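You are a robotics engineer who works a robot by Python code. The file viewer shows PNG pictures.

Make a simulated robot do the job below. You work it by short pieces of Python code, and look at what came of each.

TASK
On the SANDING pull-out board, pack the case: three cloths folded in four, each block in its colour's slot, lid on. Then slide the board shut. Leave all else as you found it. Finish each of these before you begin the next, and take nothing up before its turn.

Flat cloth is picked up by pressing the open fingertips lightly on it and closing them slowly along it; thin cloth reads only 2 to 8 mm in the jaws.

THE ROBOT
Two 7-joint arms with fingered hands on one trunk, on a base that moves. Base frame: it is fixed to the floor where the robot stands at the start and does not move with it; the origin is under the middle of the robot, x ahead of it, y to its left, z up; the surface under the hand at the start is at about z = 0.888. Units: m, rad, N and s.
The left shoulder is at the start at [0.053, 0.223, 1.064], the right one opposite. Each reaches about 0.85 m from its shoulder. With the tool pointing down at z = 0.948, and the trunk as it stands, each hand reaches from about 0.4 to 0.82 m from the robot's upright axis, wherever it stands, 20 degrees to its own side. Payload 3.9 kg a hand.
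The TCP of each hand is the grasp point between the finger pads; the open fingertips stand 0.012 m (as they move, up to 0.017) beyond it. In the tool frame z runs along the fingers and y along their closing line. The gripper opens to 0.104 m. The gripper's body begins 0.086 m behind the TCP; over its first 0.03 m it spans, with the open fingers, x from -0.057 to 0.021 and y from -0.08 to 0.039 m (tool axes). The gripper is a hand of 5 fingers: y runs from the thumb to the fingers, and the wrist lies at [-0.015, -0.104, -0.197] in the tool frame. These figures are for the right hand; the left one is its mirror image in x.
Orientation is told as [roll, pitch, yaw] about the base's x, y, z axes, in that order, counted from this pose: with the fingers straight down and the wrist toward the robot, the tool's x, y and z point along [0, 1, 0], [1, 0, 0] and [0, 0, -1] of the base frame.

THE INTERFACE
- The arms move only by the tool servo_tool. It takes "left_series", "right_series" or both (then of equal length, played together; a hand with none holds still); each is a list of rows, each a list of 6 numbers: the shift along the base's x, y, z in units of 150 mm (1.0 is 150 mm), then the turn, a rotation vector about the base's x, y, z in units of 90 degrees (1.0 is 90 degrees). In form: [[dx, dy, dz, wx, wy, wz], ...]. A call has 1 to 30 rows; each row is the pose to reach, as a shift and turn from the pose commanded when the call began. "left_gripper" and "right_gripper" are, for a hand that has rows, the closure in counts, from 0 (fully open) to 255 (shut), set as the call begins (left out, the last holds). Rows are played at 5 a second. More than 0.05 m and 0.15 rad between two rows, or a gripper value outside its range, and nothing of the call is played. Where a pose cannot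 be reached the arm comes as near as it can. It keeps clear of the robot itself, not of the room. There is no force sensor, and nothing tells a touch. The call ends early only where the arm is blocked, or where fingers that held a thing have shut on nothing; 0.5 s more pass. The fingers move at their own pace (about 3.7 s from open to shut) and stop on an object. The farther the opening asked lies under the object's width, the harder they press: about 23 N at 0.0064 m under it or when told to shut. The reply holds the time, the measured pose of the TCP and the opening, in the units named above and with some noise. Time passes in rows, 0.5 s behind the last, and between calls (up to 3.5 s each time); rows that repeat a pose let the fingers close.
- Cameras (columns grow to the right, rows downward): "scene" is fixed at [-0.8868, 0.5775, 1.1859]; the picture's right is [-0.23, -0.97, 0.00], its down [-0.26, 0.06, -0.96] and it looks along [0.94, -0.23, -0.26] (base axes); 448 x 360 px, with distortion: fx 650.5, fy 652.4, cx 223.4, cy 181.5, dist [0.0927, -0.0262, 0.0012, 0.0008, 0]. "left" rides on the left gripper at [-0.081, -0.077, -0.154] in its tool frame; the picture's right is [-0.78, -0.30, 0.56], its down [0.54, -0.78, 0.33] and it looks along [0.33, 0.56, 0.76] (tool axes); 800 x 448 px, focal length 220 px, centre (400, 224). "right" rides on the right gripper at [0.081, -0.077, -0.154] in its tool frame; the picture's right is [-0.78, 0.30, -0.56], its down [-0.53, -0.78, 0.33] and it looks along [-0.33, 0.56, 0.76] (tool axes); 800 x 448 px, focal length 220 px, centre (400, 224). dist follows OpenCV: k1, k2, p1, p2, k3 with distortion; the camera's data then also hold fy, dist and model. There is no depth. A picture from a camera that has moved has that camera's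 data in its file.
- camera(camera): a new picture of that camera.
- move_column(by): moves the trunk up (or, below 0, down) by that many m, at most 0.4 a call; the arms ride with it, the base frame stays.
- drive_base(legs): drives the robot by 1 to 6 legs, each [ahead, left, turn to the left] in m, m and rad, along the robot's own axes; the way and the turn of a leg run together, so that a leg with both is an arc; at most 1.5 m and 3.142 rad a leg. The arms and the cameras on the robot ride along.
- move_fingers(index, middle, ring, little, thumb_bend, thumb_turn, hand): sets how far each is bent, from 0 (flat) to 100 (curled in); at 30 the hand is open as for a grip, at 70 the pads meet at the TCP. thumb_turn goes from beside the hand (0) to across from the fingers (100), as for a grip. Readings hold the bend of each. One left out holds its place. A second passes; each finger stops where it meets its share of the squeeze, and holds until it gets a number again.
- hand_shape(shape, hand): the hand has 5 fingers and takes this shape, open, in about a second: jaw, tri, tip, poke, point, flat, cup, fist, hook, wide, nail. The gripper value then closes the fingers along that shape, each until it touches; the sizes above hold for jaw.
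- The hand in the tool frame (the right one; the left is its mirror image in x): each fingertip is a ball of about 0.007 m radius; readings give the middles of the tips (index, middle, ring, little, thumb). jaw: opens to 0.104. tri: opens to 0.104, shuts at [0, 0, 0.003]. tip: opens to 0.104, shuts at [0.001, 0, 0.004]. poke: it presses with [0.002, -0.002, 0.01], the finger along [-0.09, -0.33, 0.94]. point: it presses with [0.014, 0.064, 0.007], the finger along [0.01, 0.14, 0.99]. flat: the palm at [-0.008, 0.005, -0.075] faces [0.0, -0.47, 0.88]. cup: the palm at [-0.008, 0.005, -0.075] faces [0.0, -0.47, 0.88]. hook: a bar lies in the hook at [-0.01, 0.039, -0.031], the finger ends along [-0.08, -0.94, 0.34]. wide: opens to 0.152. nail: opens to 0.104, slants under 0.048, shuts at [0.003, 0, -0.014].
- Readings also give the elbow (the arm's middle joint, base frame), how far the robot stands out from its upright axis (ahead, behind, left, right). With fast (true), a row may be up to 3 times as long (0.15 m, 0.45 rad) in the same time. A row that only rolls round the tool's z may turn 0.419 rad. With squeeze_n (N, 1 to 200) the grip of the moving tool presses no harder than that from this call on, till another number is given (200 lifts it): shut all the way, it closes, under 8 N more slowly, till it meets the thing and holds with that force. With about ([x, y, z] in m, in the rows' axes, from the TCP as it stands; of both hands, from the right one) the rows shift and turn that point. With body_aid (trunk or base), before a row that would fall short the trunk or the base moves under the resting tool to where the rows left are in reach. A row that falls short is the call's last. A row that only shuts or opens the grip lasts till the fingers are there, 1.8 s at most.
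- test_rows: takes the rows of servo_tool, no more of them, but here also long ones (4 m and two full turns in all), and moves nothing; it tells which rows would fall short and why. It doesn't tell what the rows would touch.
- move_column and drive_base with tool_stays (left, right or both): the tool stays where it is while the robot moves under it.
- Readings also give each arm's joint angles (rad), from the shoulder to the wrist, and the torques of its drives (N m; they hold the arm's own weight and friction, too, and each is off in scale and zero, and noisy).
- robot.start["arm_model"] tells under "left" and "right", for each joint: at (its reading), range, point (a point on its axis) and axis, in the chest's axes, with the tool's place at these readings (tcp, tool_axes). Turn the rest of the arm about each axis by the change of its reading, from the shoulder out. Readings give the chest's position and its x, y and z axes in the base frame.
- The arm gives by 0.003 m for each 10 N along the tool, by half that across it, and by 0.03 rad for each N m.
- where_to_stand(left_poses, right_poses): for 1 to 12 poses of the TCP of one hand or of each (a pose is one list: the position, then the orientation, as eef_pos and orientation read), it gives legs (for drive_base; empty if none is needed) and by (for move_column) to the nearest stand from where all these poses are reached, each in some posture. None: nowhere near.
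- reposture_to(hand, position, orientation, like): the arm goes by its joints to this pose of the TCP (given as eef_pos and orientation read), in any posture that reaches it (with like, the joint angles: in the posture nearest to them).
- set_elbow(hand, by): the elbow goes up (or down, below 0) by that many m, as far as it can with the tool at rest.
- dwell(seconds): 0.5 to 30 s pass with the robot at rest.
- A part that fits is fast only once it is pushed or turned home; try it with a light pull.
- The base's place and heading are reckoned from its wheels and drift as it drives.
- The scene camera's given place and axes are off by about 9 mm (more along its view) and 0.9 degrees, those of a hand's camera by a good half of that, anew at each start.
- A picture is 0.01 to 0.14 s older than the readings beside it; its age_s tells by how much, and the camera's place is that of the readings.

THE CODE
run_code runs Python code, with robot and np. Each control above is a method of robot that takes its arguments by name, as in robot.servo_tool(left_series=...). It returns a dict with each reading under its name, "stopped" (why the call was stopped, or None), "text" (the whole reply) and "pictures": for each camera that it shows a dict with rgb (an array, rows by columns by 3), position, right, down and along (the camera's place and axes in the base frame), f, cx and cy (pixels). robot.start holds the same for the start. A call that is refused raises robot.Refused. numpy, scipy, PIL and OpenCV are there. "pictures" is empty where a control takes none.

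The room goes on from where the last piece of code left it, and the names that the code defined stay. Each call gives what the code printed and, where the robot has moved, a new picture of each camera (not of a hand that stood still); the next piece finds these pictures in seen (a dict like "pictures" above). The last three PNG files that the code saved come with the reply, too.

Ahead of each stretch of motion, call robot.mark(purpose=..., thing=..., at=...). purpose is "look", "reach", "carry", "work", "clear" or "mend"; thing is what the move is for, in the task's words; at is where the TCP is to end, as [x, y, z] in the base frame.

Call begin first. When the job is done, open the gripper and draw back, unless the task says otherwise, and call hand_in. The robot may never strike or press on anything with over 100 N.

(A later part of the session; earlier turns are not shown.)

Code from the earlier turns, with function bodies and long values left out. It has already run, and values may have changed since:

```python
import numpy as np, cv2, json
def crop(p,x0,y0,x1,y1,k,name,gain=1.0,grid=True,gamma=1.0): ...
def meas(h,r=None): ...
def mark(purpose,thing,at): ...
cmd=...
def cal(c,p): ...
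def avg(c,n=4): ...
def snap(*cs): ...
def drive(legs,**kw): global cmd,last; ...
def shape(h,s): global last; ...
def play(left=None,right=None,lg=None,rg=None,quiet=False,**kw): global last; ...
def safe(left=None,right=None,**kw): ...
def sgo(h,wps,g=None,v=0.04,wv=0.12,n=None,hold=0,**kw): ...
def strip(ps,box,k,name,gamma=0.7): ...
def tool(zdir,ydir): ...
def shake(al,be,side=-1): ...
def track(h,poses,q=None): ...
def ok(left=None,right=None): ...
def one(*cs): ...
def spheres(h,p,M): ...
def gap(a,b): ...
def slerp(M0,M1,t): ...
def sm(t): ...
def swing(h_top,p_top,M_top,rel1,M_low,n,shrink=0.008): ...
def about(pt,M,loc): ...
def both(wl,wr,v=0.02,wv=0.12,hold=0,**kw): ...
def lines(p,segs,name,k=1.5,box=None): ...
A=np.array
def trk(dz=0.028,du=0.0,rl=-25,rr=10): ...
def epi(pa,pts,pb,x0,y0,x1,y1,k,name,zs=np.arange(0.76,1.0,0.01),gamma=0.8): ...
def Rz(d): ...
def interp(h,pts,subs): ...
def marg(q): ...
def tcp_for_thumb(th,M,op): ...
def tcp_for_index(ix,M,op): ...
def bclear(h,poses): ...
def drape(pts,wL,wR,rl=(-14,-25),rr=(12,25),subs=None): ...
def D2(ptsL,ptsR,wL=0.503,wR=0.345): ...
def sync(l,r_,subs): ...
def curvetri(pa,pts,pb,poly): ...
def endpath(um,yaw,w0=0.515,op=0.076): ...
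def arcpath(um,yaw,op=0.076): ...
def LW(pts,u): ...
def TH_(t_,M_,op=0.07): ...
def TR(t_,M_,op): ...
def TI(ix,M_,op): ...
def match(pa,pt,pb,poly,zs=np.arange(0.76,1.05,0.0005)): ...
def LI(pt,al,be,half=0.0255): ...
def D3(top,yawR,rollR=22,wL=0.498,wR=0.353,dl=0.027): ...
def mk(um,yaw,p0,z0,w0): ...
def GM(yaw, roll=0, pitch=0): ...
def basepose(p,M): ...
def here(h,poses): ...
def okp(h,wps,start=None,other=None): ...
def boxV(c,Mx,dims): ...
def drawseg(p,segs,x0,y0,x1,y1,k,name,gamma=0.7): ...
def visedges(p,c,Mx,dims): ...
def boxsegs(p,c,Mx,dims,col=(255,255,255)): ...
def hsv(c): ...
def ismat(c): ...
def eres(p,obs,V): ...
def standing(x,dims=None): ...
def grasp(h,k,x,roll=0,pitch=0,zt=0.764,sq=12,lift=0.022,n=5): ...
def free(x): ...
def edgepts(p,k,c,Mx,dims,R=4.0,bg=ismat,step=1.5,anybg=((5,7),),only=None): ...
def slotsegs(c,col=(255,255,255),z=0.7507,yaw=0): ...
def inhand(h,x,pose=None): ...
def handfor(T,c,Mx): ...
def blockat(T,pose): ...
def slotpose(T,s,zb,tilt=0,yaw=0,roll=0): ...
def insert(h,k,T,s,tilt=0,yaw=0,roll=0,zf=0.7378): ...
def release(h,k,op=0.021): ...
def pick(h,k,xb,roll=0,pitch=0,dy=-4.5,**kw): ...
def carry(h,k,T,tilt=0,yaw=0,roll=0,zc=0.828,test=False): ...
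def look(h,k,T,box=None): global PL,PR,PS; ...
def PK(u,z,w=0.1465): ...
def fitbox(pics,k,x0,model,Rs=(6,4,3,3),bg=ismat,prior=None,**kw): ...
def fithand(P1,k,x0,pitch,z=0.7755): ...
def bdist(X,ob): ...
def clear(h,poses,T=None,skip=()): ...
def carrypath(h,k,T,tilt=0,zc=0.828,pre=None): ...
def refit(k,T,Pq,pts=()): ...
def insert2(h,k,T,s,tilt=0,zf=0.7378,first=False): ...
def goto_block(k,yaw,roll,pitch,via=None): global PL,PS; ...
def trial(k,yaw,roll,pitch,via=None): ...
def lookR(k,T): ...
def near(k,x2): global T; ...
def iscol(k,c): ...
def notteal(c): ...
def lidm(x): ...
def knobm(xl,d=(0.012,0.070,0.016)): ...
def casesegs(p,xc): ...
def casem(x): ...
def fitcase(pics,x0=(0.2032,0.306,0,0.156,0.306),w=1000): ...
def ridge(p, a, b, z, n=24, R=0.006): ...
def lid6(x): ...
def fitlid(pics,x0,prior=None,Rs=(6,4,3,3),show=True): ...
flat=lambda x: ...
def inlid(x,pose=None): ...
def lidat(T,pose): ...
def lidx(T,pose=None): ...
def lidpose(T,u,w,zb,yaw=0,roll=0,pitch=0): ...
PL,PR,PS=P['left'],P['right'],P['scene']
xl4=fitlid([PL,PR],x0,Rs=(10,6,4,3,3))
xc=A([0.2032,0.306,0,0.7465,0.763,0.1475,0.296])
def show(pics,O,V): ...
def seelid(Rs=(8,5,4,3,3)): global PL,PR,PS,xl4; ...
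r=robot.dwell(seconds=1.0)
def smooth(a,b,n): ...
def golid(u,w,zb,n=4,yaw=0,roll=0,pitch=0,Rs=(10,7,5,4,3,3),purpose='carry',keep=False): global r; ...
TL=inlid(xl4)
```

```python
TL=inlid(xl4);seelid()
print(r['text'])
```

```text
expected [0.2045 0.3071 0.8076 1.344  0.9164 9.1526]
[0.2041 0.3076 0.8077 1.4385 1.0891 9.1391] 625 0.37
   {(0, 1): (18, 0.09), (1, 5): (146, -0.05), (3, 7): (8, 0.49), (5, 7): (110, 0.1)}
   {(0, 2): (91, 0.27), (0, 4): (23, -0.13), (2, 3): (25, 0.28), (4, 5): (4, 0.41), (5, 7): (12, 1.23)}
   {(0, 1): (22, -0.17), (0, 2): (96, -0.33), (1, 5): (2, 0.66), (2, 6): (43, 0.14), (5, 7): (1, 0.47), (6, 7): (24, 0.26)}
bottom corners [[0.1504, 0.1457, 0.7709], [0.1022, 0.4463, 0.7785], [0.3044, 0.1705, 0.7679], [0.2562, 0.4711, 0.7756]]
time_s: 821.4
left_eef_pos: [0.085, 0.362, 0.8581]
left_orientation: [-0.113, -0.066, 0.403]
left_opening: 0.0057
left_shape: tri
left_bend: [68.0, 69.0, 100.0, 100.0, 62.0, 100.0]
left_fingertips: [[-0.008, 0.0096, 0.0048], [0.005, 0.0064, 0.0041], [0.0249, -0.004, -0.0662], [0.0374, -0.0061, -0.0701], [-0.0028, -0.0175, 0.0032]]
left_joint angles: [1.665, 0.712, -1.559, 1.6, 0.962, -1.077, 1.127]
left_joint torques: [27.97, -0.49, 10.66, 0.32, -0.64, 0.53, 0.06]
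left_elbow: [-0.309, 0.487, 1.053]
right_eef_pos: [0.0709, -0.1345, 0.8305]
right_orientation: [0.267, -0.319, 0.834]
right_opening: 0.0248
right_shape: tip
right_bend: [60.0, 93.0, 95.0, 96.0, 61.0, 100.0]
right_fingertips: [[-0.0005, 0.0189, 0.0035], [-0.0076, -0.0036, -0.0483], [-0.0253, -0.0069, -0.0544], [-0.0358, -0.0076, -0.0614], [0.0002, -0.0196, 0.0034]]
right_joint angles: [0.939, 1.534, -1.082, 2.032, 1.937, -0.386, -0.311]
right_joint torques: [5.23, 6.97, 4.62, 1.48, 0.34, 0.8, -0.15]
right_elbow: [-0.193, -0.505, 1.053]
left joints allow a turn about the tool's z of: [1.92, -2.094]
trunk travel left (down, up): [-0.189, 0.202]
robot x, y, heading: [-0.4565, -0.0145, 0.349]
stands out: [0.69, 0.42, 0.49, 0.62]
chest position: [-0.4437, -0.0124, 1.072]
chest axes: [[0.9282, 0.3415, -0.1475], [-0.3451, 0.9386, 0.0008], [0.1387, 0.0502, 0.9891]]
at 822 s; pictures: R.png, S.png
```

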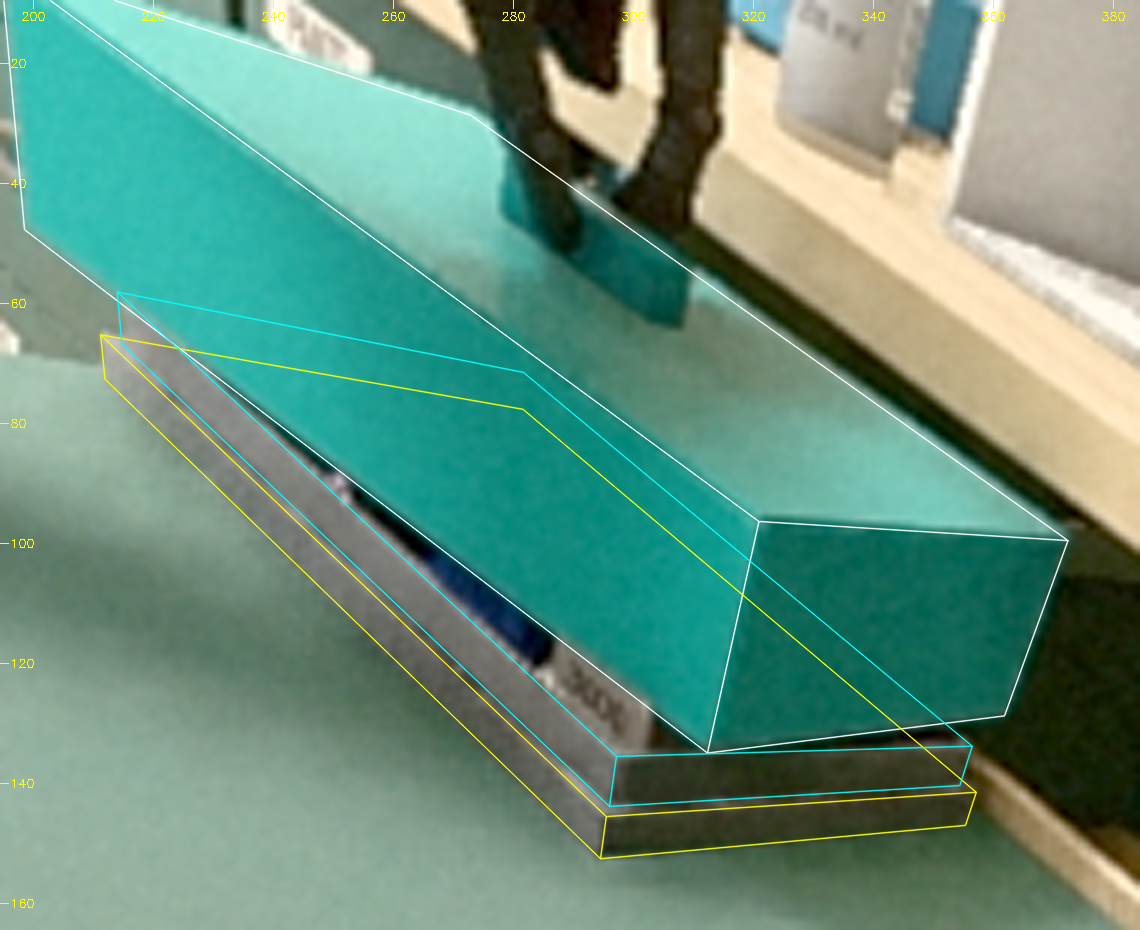

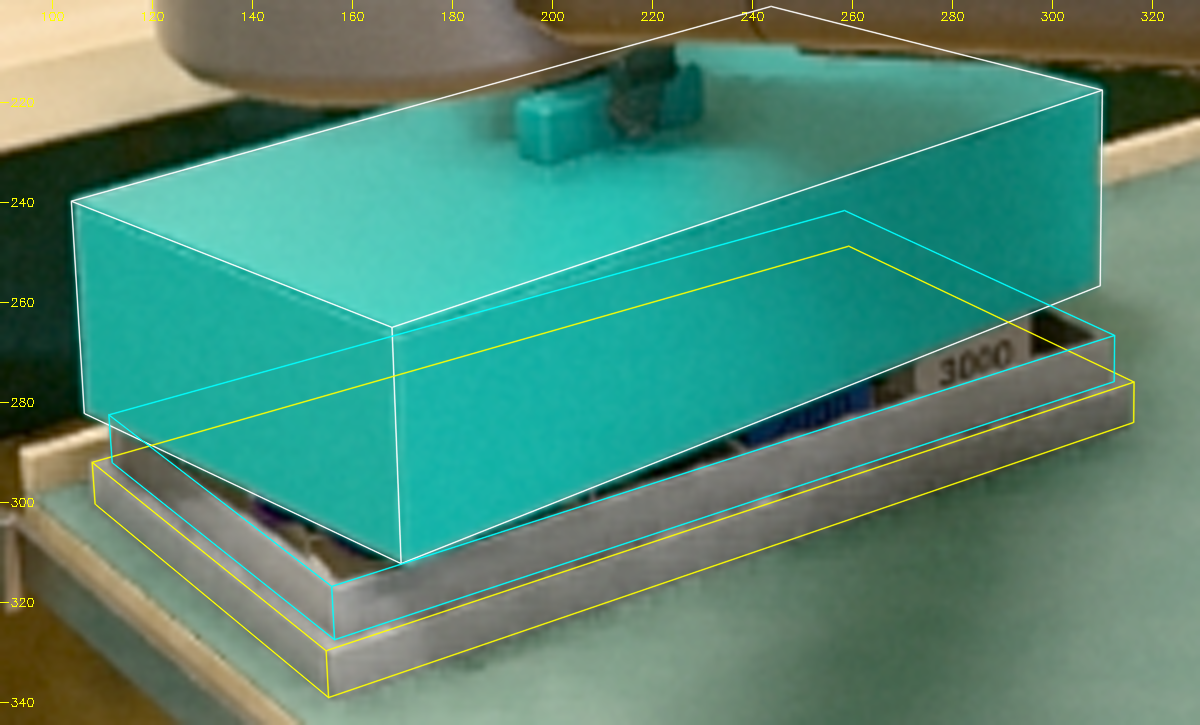

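```python
def golid(u,w,zb,n=4,yaw=0,roll=0,pitch=0,Rs=(10,7,5,4,3,3),purpose='carry',**kw):
    global r
    err=meas('left')[0]-cmd['left'][0];err*=0.6;err[2]=0
    p,M=lidpose(TL,u,w,zb,yaw,roll,pitch);p=p-err
    mark(purpose,'lid',p)
    ps=smooth(cmd['left'],(p,M),n)
    r=safe(left=ps+[ps[-1]],**kw);print(r['left_fingertips'],r['left_bend'])
    seelid(Rs)
TL=inlid(xl4)
golid(0.2032,0.3075,0.773,n=7,yaw=4.0,squeeze_n=9)
```

```text
t 823.8 stopped: None
  left [0.204  0.3109 0.858 ] [-7.6 -5.  -2. ] open 0.0095 err [0.1 0.5 0.1] elbow [-0.128  0.575  1.05 ] 
     q [1.648, 0.75, -1.546, 1.613, 0.99, -0.995, 1.037] tq [27.24, -0.11, 10.72, 0.53, -0.54, 0.55, 0.05]
[[-0.008, 0.0096, 0.0048], [0.0081, 0.0081, 0.0034], [0.0249, -0.004, -0.0662], [0.0374, -0.0061, -0.0701], [-0.0015, -0.0165, 0.0031]] [68.0, 68.0, 100.0, 100.0, 62.0, 100.0]
expected [0.2031 0.3079 0.8076 0.1689 0.0206 4.341 ]
[ 0.2036  0.309   0.8069 -0.396  -0.9985 -0.0601] 777 0.5
   {(0, 1): (27, 0.06), (0, 2): (111, -0.08), (1, 5): (154, -0.02), (3, 7): (17, -1.27), (5, 7): (113, 0.1)}
   {(0, 2): (74, -0.67), (0, 4): (36, 0.17), (2, 3): (24, 0.12), (3, 7): (3, -1.46), (4, 5): (18, 0.6), (5, 7): (5, 1.57)}
   {(0, 1): (22, -0.3), (0, 2): (110, -0.01), (1, 5): (3, 1.2), (2, 6): (36, 0.31), (5, 7): (1, 0.03), (6, 7): (23, 0.09)}
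bottom corners [[0.126, 0.1566, 0.7721], [0.1264, 0.461, 0.77], [0.282, 0.1564, 0.7748], [0.2824, 0.4609, 0.7727]]
at 824 s; pictures: scene, left, R.png, S.png
```

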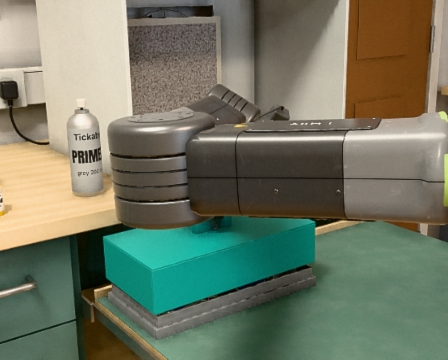

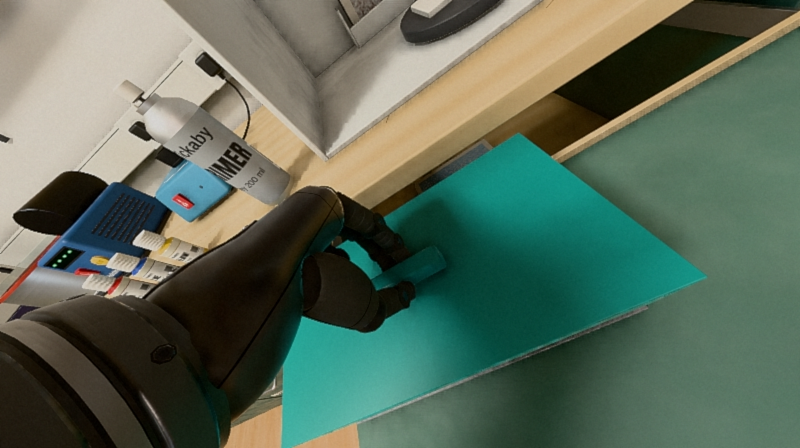

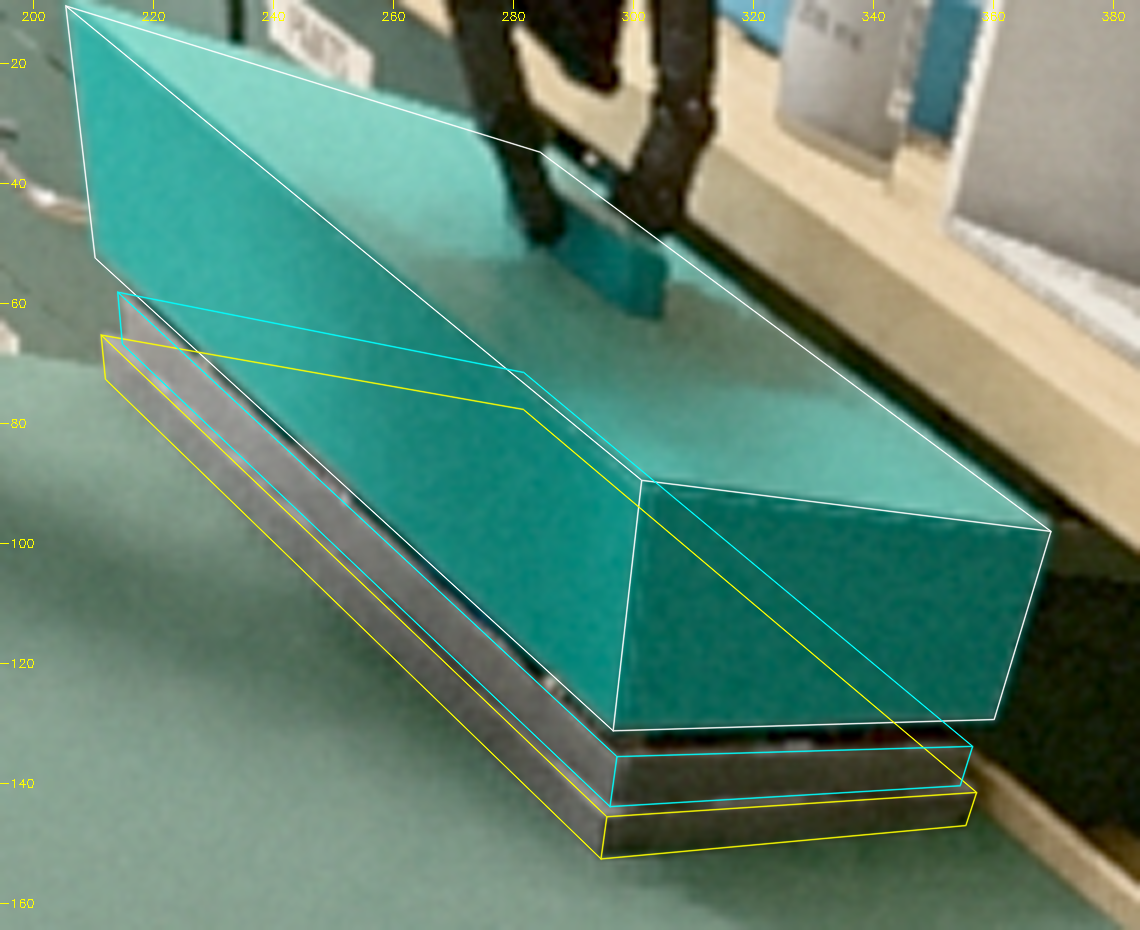

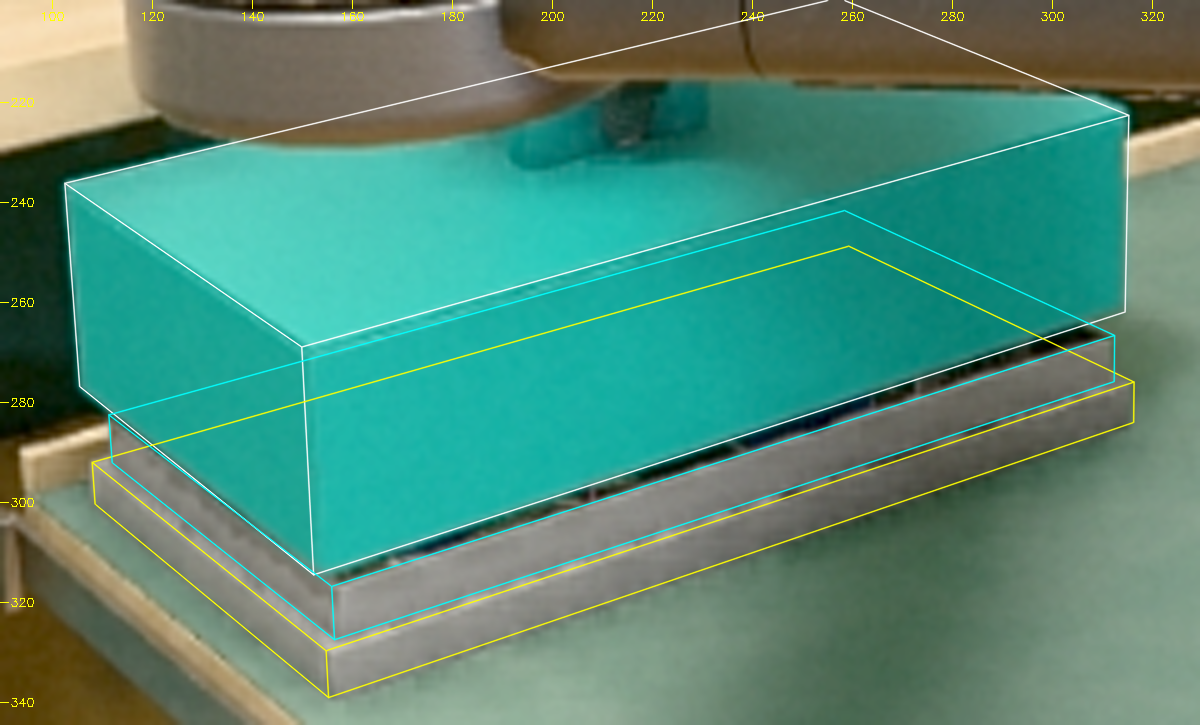

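```python
seelid((4,3,3))
drawseg(PL,boxsegs(PL,*lid6(xl4))+casesegs(PL,xc),590,255,720,345,9,'L.png',gamma=0.7)
crop(PL,590,255,720,345,9,'L2.png',gamma=0.7)
drawseg(PL,boxsegs(PL,*lid6(xl4))+casesegs(PL,xc),270,360,420,448,8,'L3.png',gamma=0.7)
```

```text
expected [0.2031 0.3079 0.8076 0.1689 0.0206 4.341 ]
[ 0.204   0.3088  0.8068 -0.2602 -1.1978  0.2   ] 769 0.5
   {(0, 1): (10, 0.08), (0, 2): (140, 0.04), (1, 5): (153, -0.02), (3, 7): (18, -1.32), (5, 7): (101, -0.04)}
   {(0, 2): (67, -0.7), (0, 4): (38, -0.12), (2, 3): (24, 0.11), (3, 7): (2, -1.87), (4, 5): (18, 0.36), (5, 7): (4, 1.75)}
   {(0, 1): (22, -0.09), (0, 2): (109, 0.09), (1, 5): (3, 1.43), (2, 6): (37, 0.24), (6, 7): (23, 0.18)}
bottom corners [[0.1272, 0.1562, 0.7713], [0.1262, 0.4607, 0.77], [0.2832, 0.1567, 0.7746], [0.2822, 0.4612, 0.7732]]
at 824 s; pictures: L.png, L2.png, L3.png
```

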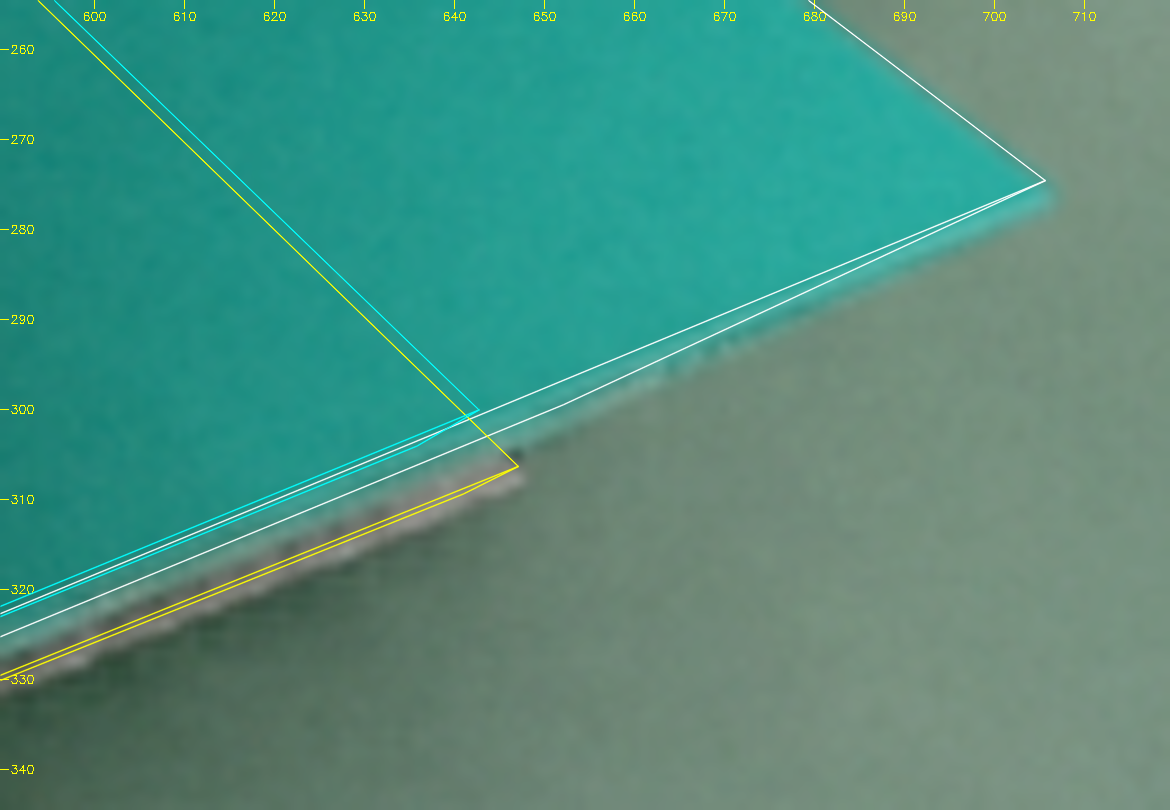

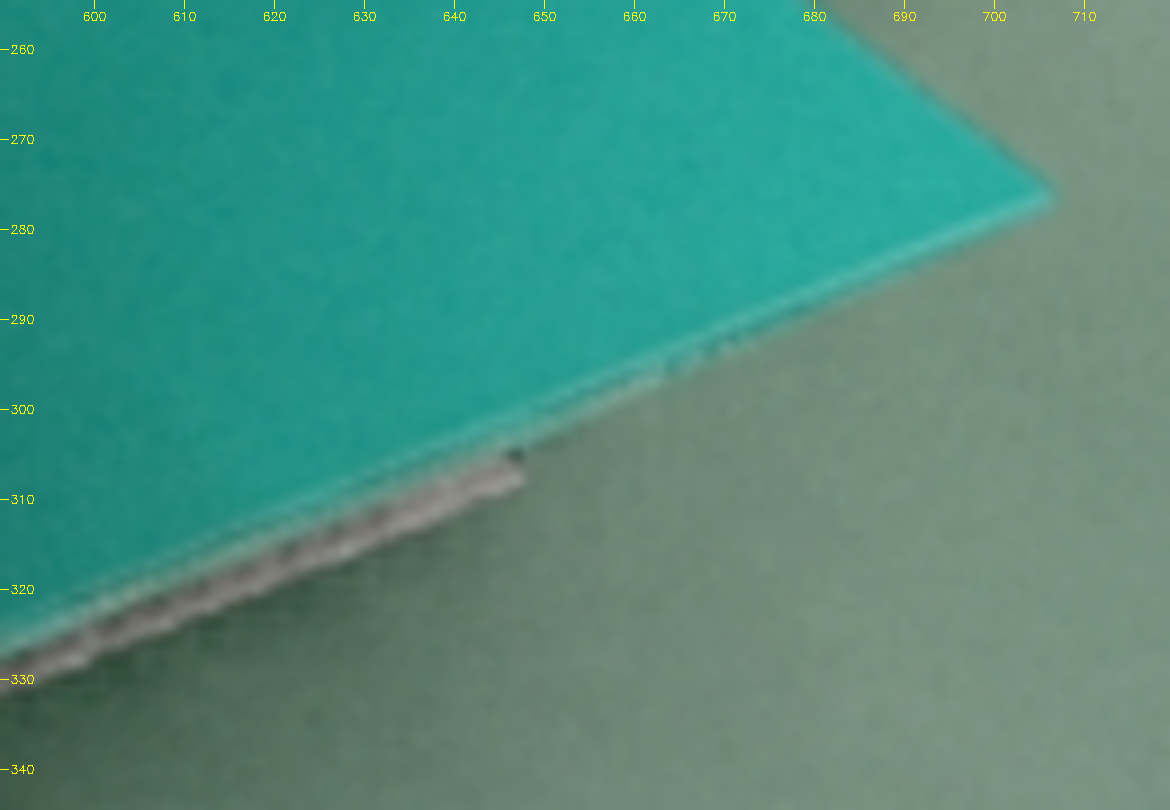

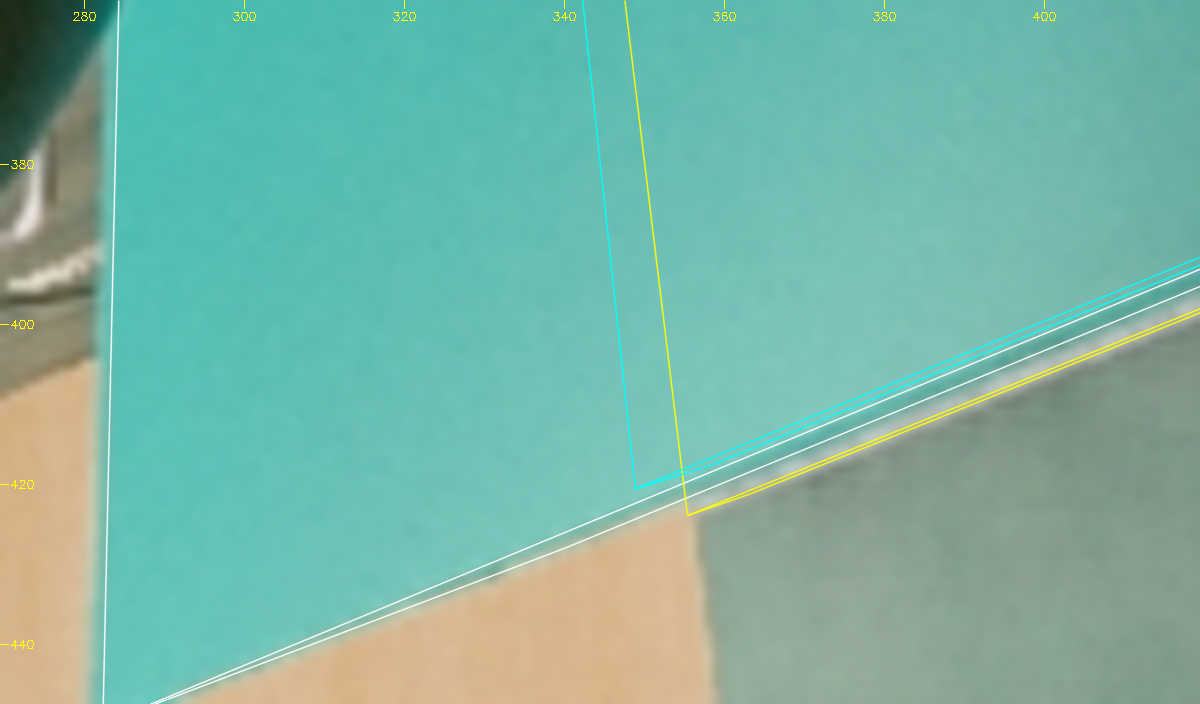

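```python
xl4=A([0.2030,0.3090,0.8068,-0.3,-1.2,-0.06]);TL=inlid(xl4)
def shiftlid(d,n=4,purpose='carry',**kw):
    global r
    p,M=cmd['left'];mark(purpose,'lid',p+A(d))
    ps=smooth(cmd['left'],(p+A(d),M),n)
    r=safe(left=ps+[ps[-1]],**kw);print(r['left_fingertips'],r['left_bend'])
shiftlid([-0.0010,-0.003,-0.0055])
seelid((6,4,3,3))
drawseg(PL,boxsegs(PL,*lidat(TL,meas('left')))+casesegs(PL,xc),330,255,720,448,3,'L.png',gamma=0.7)
```

```text
t 825.0 stopped: None
  left [0.203  0.3078 0.8523] [-7.6 -5.  -2. ] open 0.0089 err [ 0.1  0.5 -0.1] elbow [-0.127  0.573  1.047] 
     q [1.637, 0.745, -1.548, 1.616, 0.974, -0.991, 1.049] tq [27.05, -0.23, 10.8, 0.87, -0.53, 0.53, 0.05]
[[-0.008, 0.0096, 0.0048], [0.0081, 0.0086, 0.0055], [0.0249, -0.004, -0.0662], [0.0374, -0.0061, -0.0701], [0.0001, -0.0175, 0.0028]] [68.0, 68.0, 100.0, 100.0, 63.0, 100.0]
expected [ 0.202   0.306   0.8011 -0.3    -1.2    -0.06  ]
[ 0.2019  0.3067  0.8016  0.3148 -0.3331 -2.1051] 751 0.39
   {(0, 1): (19, -0.22), (0, 2): (97, -0.33), (1, 5): (157, -0.02), (3, 7): (14, 0.19), (5, 7): (119, 0.25)}
   {(0, 2): (70, 0.29), (0, 4): (40, 0.33), (2, 3): (23, 0.31), (4, 5): (17, 0.7), (5, 7): (1, 0.99)}
   {(0, 1): (22, -0.5), (0, 2): (111, -0.17), (1, 5): (1, 0.01), (2, 6): (34, 0.43), (5, 7): (3, 0.61), (6, 7): (23, -0.27)}
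bottom corners [[0.1186, 0.1576, 0.7658], [0.1297, 0.4619, 0.7675], [0.2745, 0.1519, 0.7668], [0.2856, 0.4562, 0.7684]]
at 825 s; pictures: scene, left, R.png, S.png, L.png
```

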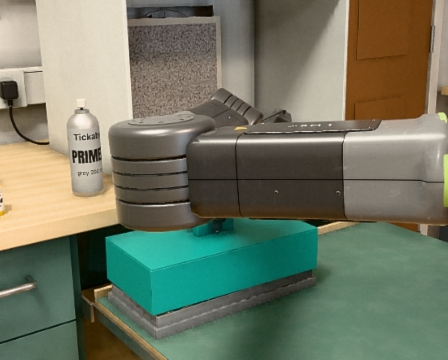

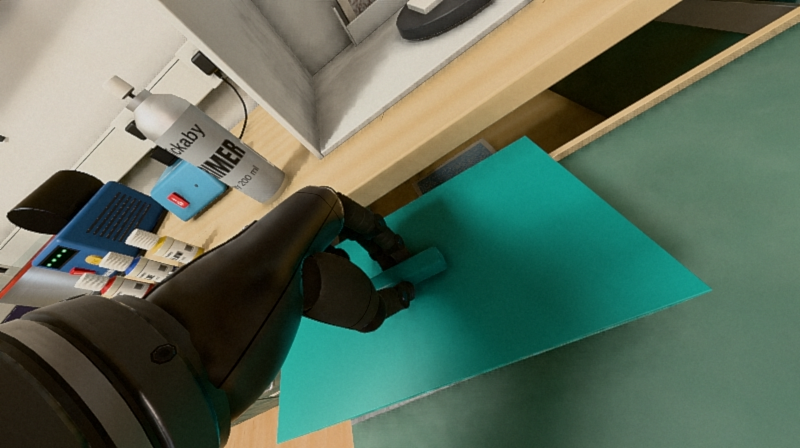

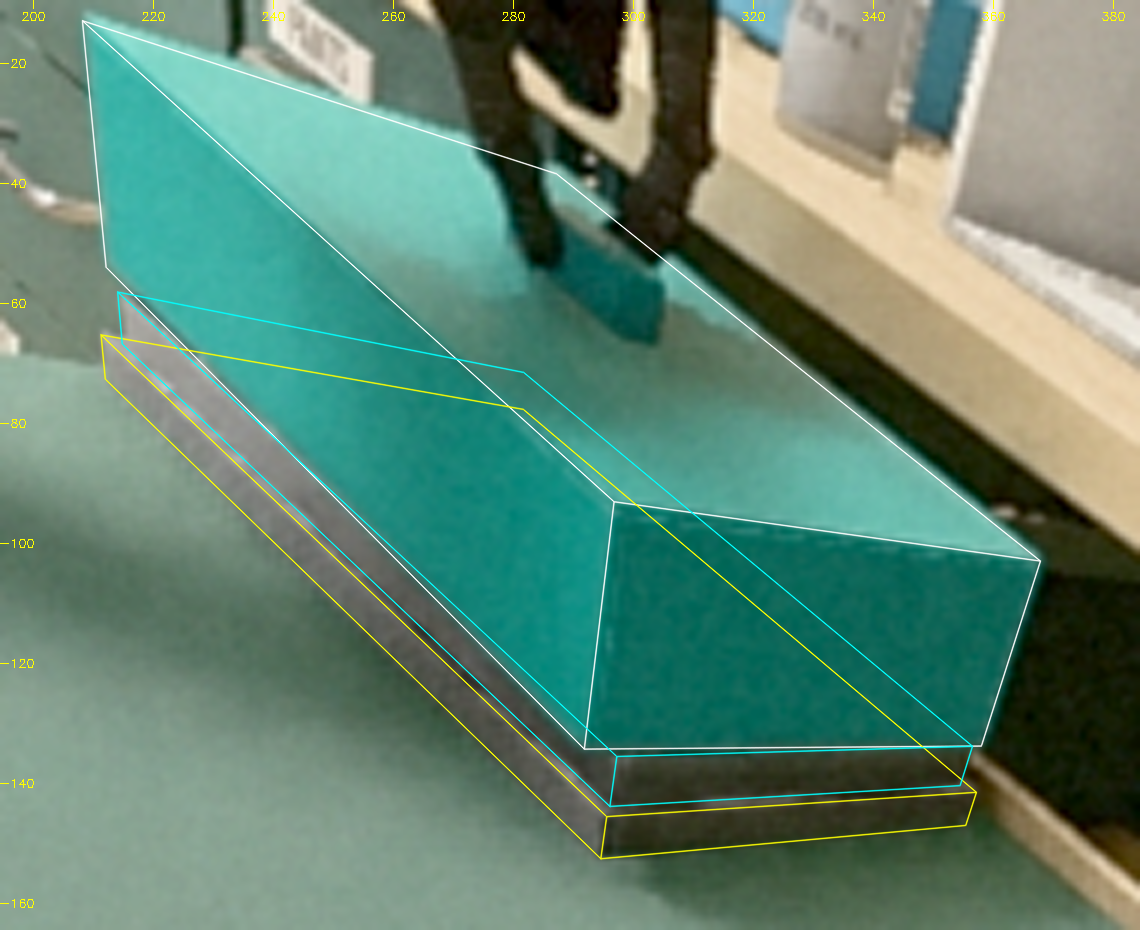

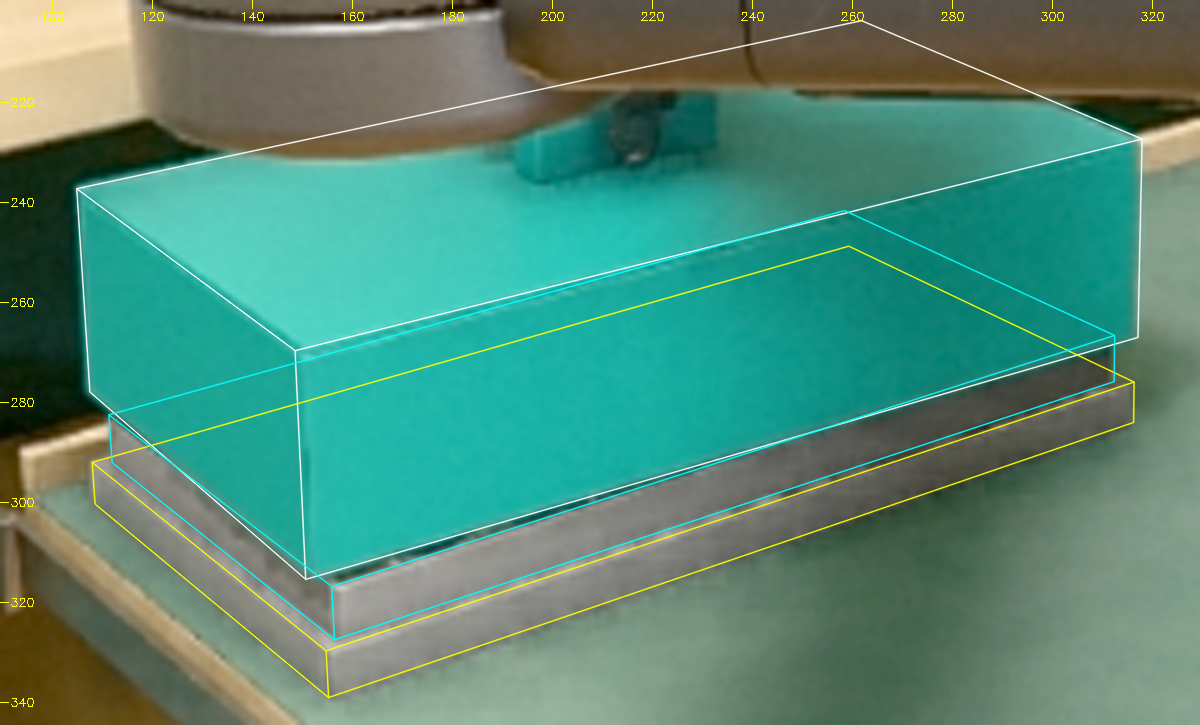

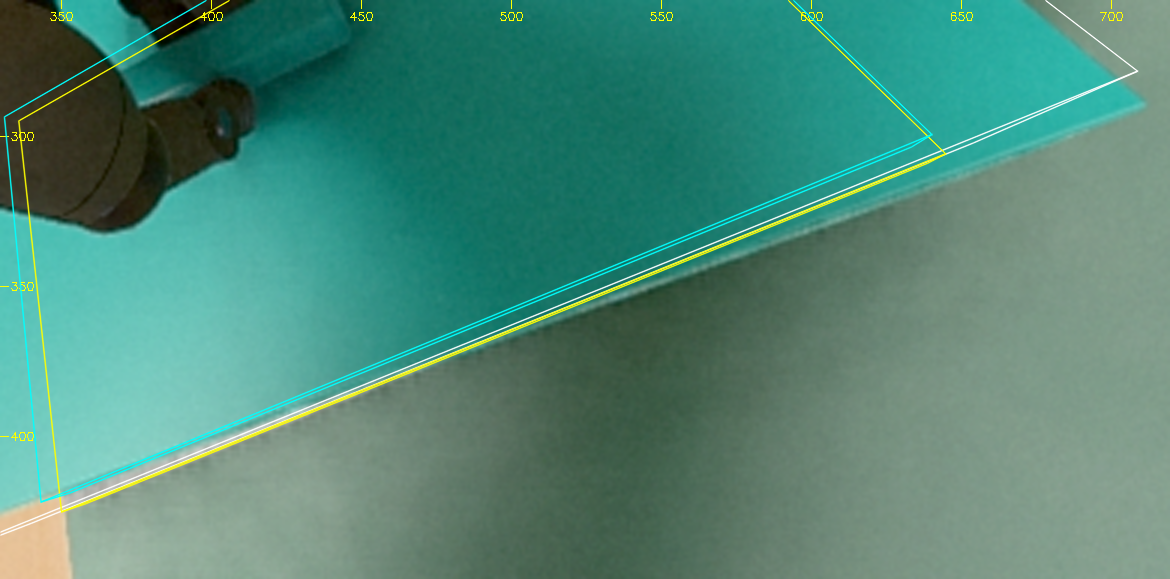

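```python
TL=inlid(xl4)
a=lidpose(TL,0.1945,0.309,0.7675,-2.1,-0.3,-1.2);b=lidpose(TL,0.194,0.309,0.7648,-2.1,-1.7,-3.3)
mark('work','lid',b[0])
ps=interp('left',[a,b],[3,3]);r=safe(left=ps+[ps[-1]]);print(r['left_fingertips'])
seelid((10,7,5,4,3,3))
```

```text
t 826.5 stopped: None
  left [0.1905 0.3137 0.8501] [-9.6 -7.8 -1.8] open 0.0089 err [-0.2  0.6  0.3] elbow [-0.142  0.59   1.04 ] 
     q [1.602, 0.813, -1.534, 1.709, 0.897, -0.949, 1.117] tq [25.33, 0.43, 10.76, 1.24, -0.67, 0.53, 0.11]
[[-0.008, 0.0096, 0.0048], [0.0081, 0.0086, 0.0055], [0.0249, -0.004, -0.0662], [0.0374, -0.0061, -0.0701], [0.0001, -0.0175, 0.0028]]
expected [ 0.1918  0.3107  0.7995 -1.6701 -3.1469 -2.0389]
[ 0.1916  0.3109  0.799  -1.7464 -2.8784 -2.2971] 710 0.43
   {(0, 1): (15, -0.29), (0, 2): (93, -0.33), (1, 5): (158, -0.02), (3, 7): (10, 0.43), (5, 7): (119, 0.34)}
   {(0, 2): (44, 0.27), (0, 4): (42, 0.45), (2, 3): (11, 0.39), (3, 7): (1, -1.81), (4, 5): (18, 0.88), (5, 7): (1, 1.78)}
   {(0, 1): (22, -0.5), (0, 2): (114, -0.08), (2, 6): (37, 0.17), (5, 7): (2, 0.91), (6, 7): (23, -0.08)}
bottom corners [[0.1092, 0.1609, 0.7653], [0.1218, 0.465, 0.756], [0.2648, 0.1547, 0.7731], [0.2775, 0.4588, 0.7638]]
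at 827 s; pictures: scene, left, R.png, S.png
```

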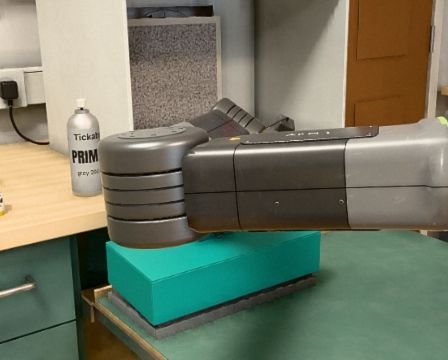

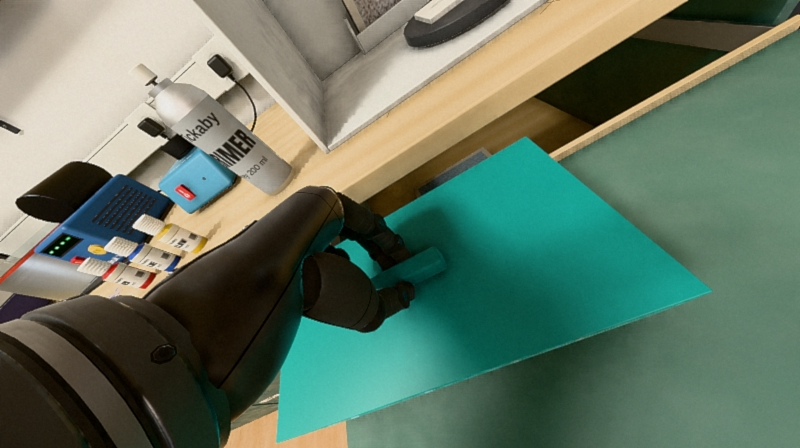

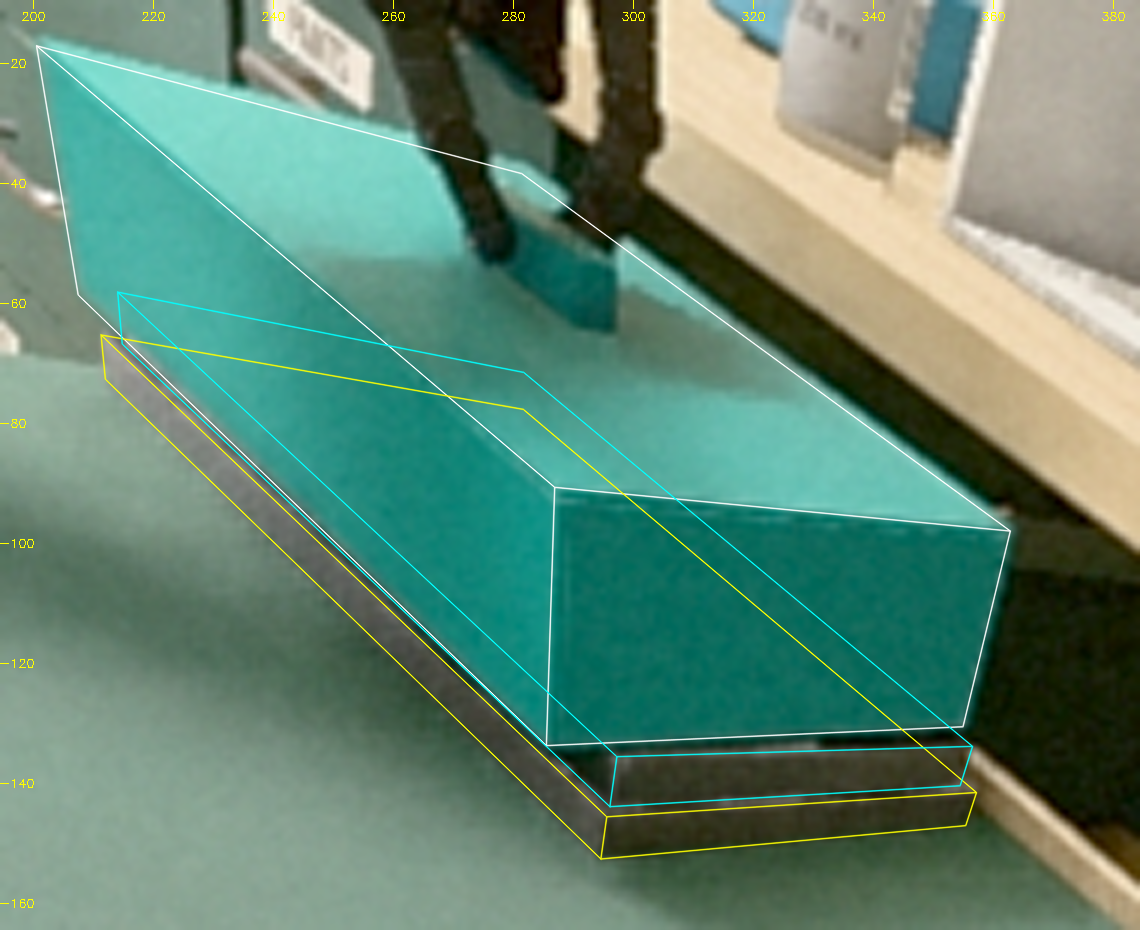

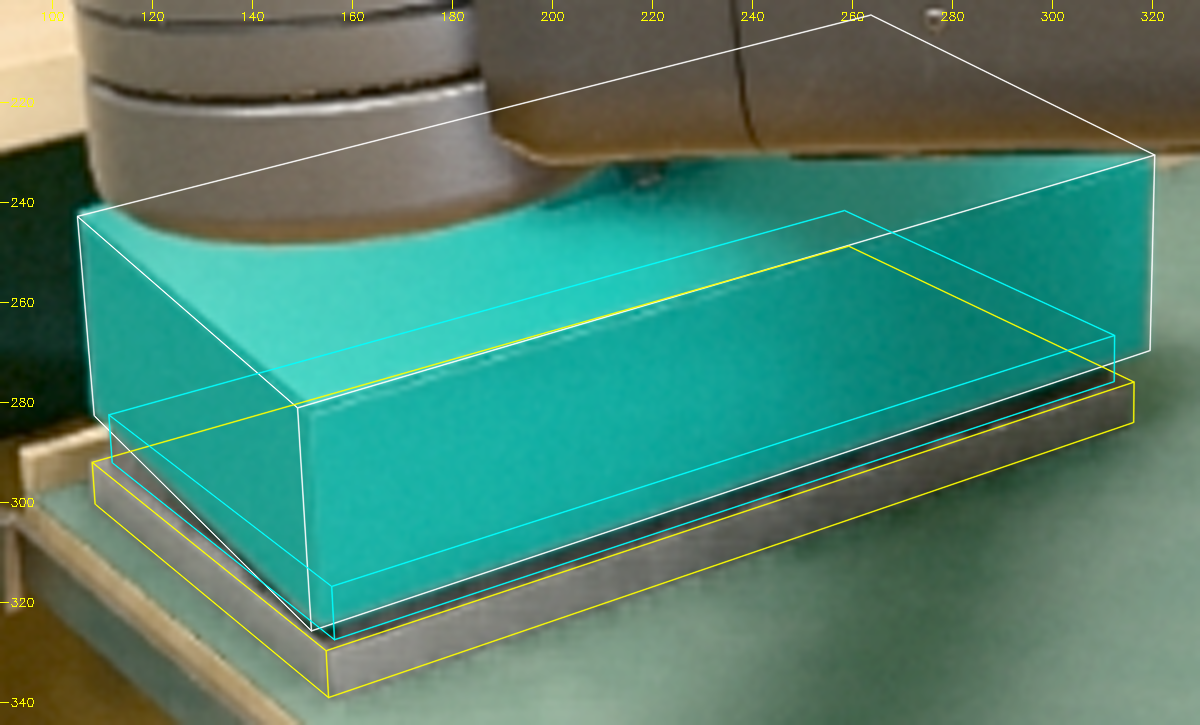

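```python
TL=inlid(xl4)
b=lidpose(TL,0.2027,0.3055,0.7643,-0.6,-1.6,-3.0)
mark('work','lid',b[0])
ps=smooth(cmd['left'],b,6);r=safe(left=ps+[ps[-1]]);print(r['left_fingertips'])
seelid((8,5,4,3,3))
drawseg(PL,boxsegs(PL,*lid6(xl4))+casesegs(PL,xc),330,255,720,448,3,'L.png',gamma=0.7)
```

```text
t 828.1 stopped: None
  left [0.1999 0.3091 0.8494] [-9.6 -7.8 -0.1] open 0.0089 err [ 0.3  0.1 -0.5] elbow [-0.135  0.581  1.039] 
     q [1.599, 0.778, -1.531, 1.672, 0.881, -0.969, 1.143] tq [26.2, -0.11, 10.93, 0.93, -0.67, 0.64, 0.0]
[[-0.0091, 0.0088, 0.0036], [0.0088, 0.0082, 0.0042], [0.0249, -0.004, -0.0662], [0.0374, -0.0061, -0.0701], [0.0001, -0.0175, 0.0028]]
expected [ 0.2011  0.3064  0.7983 -1.7464 -2.8784 -0.6355]
[ 0.1999  0.3071  0.7989 -0.5827 -1.7294 -1.5337] 709 0.39
   {(0, 1): (16, -0.44), (0, 2): (75, -0.44), (1, 5): (159, -0.02), (3, 7): (8, 0.74), (5, 7): (120, 0.21)}
   {(0, 2): (57, 0.39), (0, 4): (40, 0.25), (2, 3): (23, 0.53), (4, 5): (17, 0.89), (5, 7): (1, 1.21)}
   {(0, 1): (22, -0.54), (0, 2): (111, -0.19), (2, 6): (36, 0.33), (5, 7): (1, 0.39), (6, 7): (23, -0.22)}
bottom corners [[0.1189, 0.1566, 0.7636], [0.1271, 0.461, 0.7605], [0.2747, 0.1525, 0.7683], [0.283, 0.4568, 0.7652]]
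at 828 s; pictures: scene, left, R.png, S.png, L.png
```

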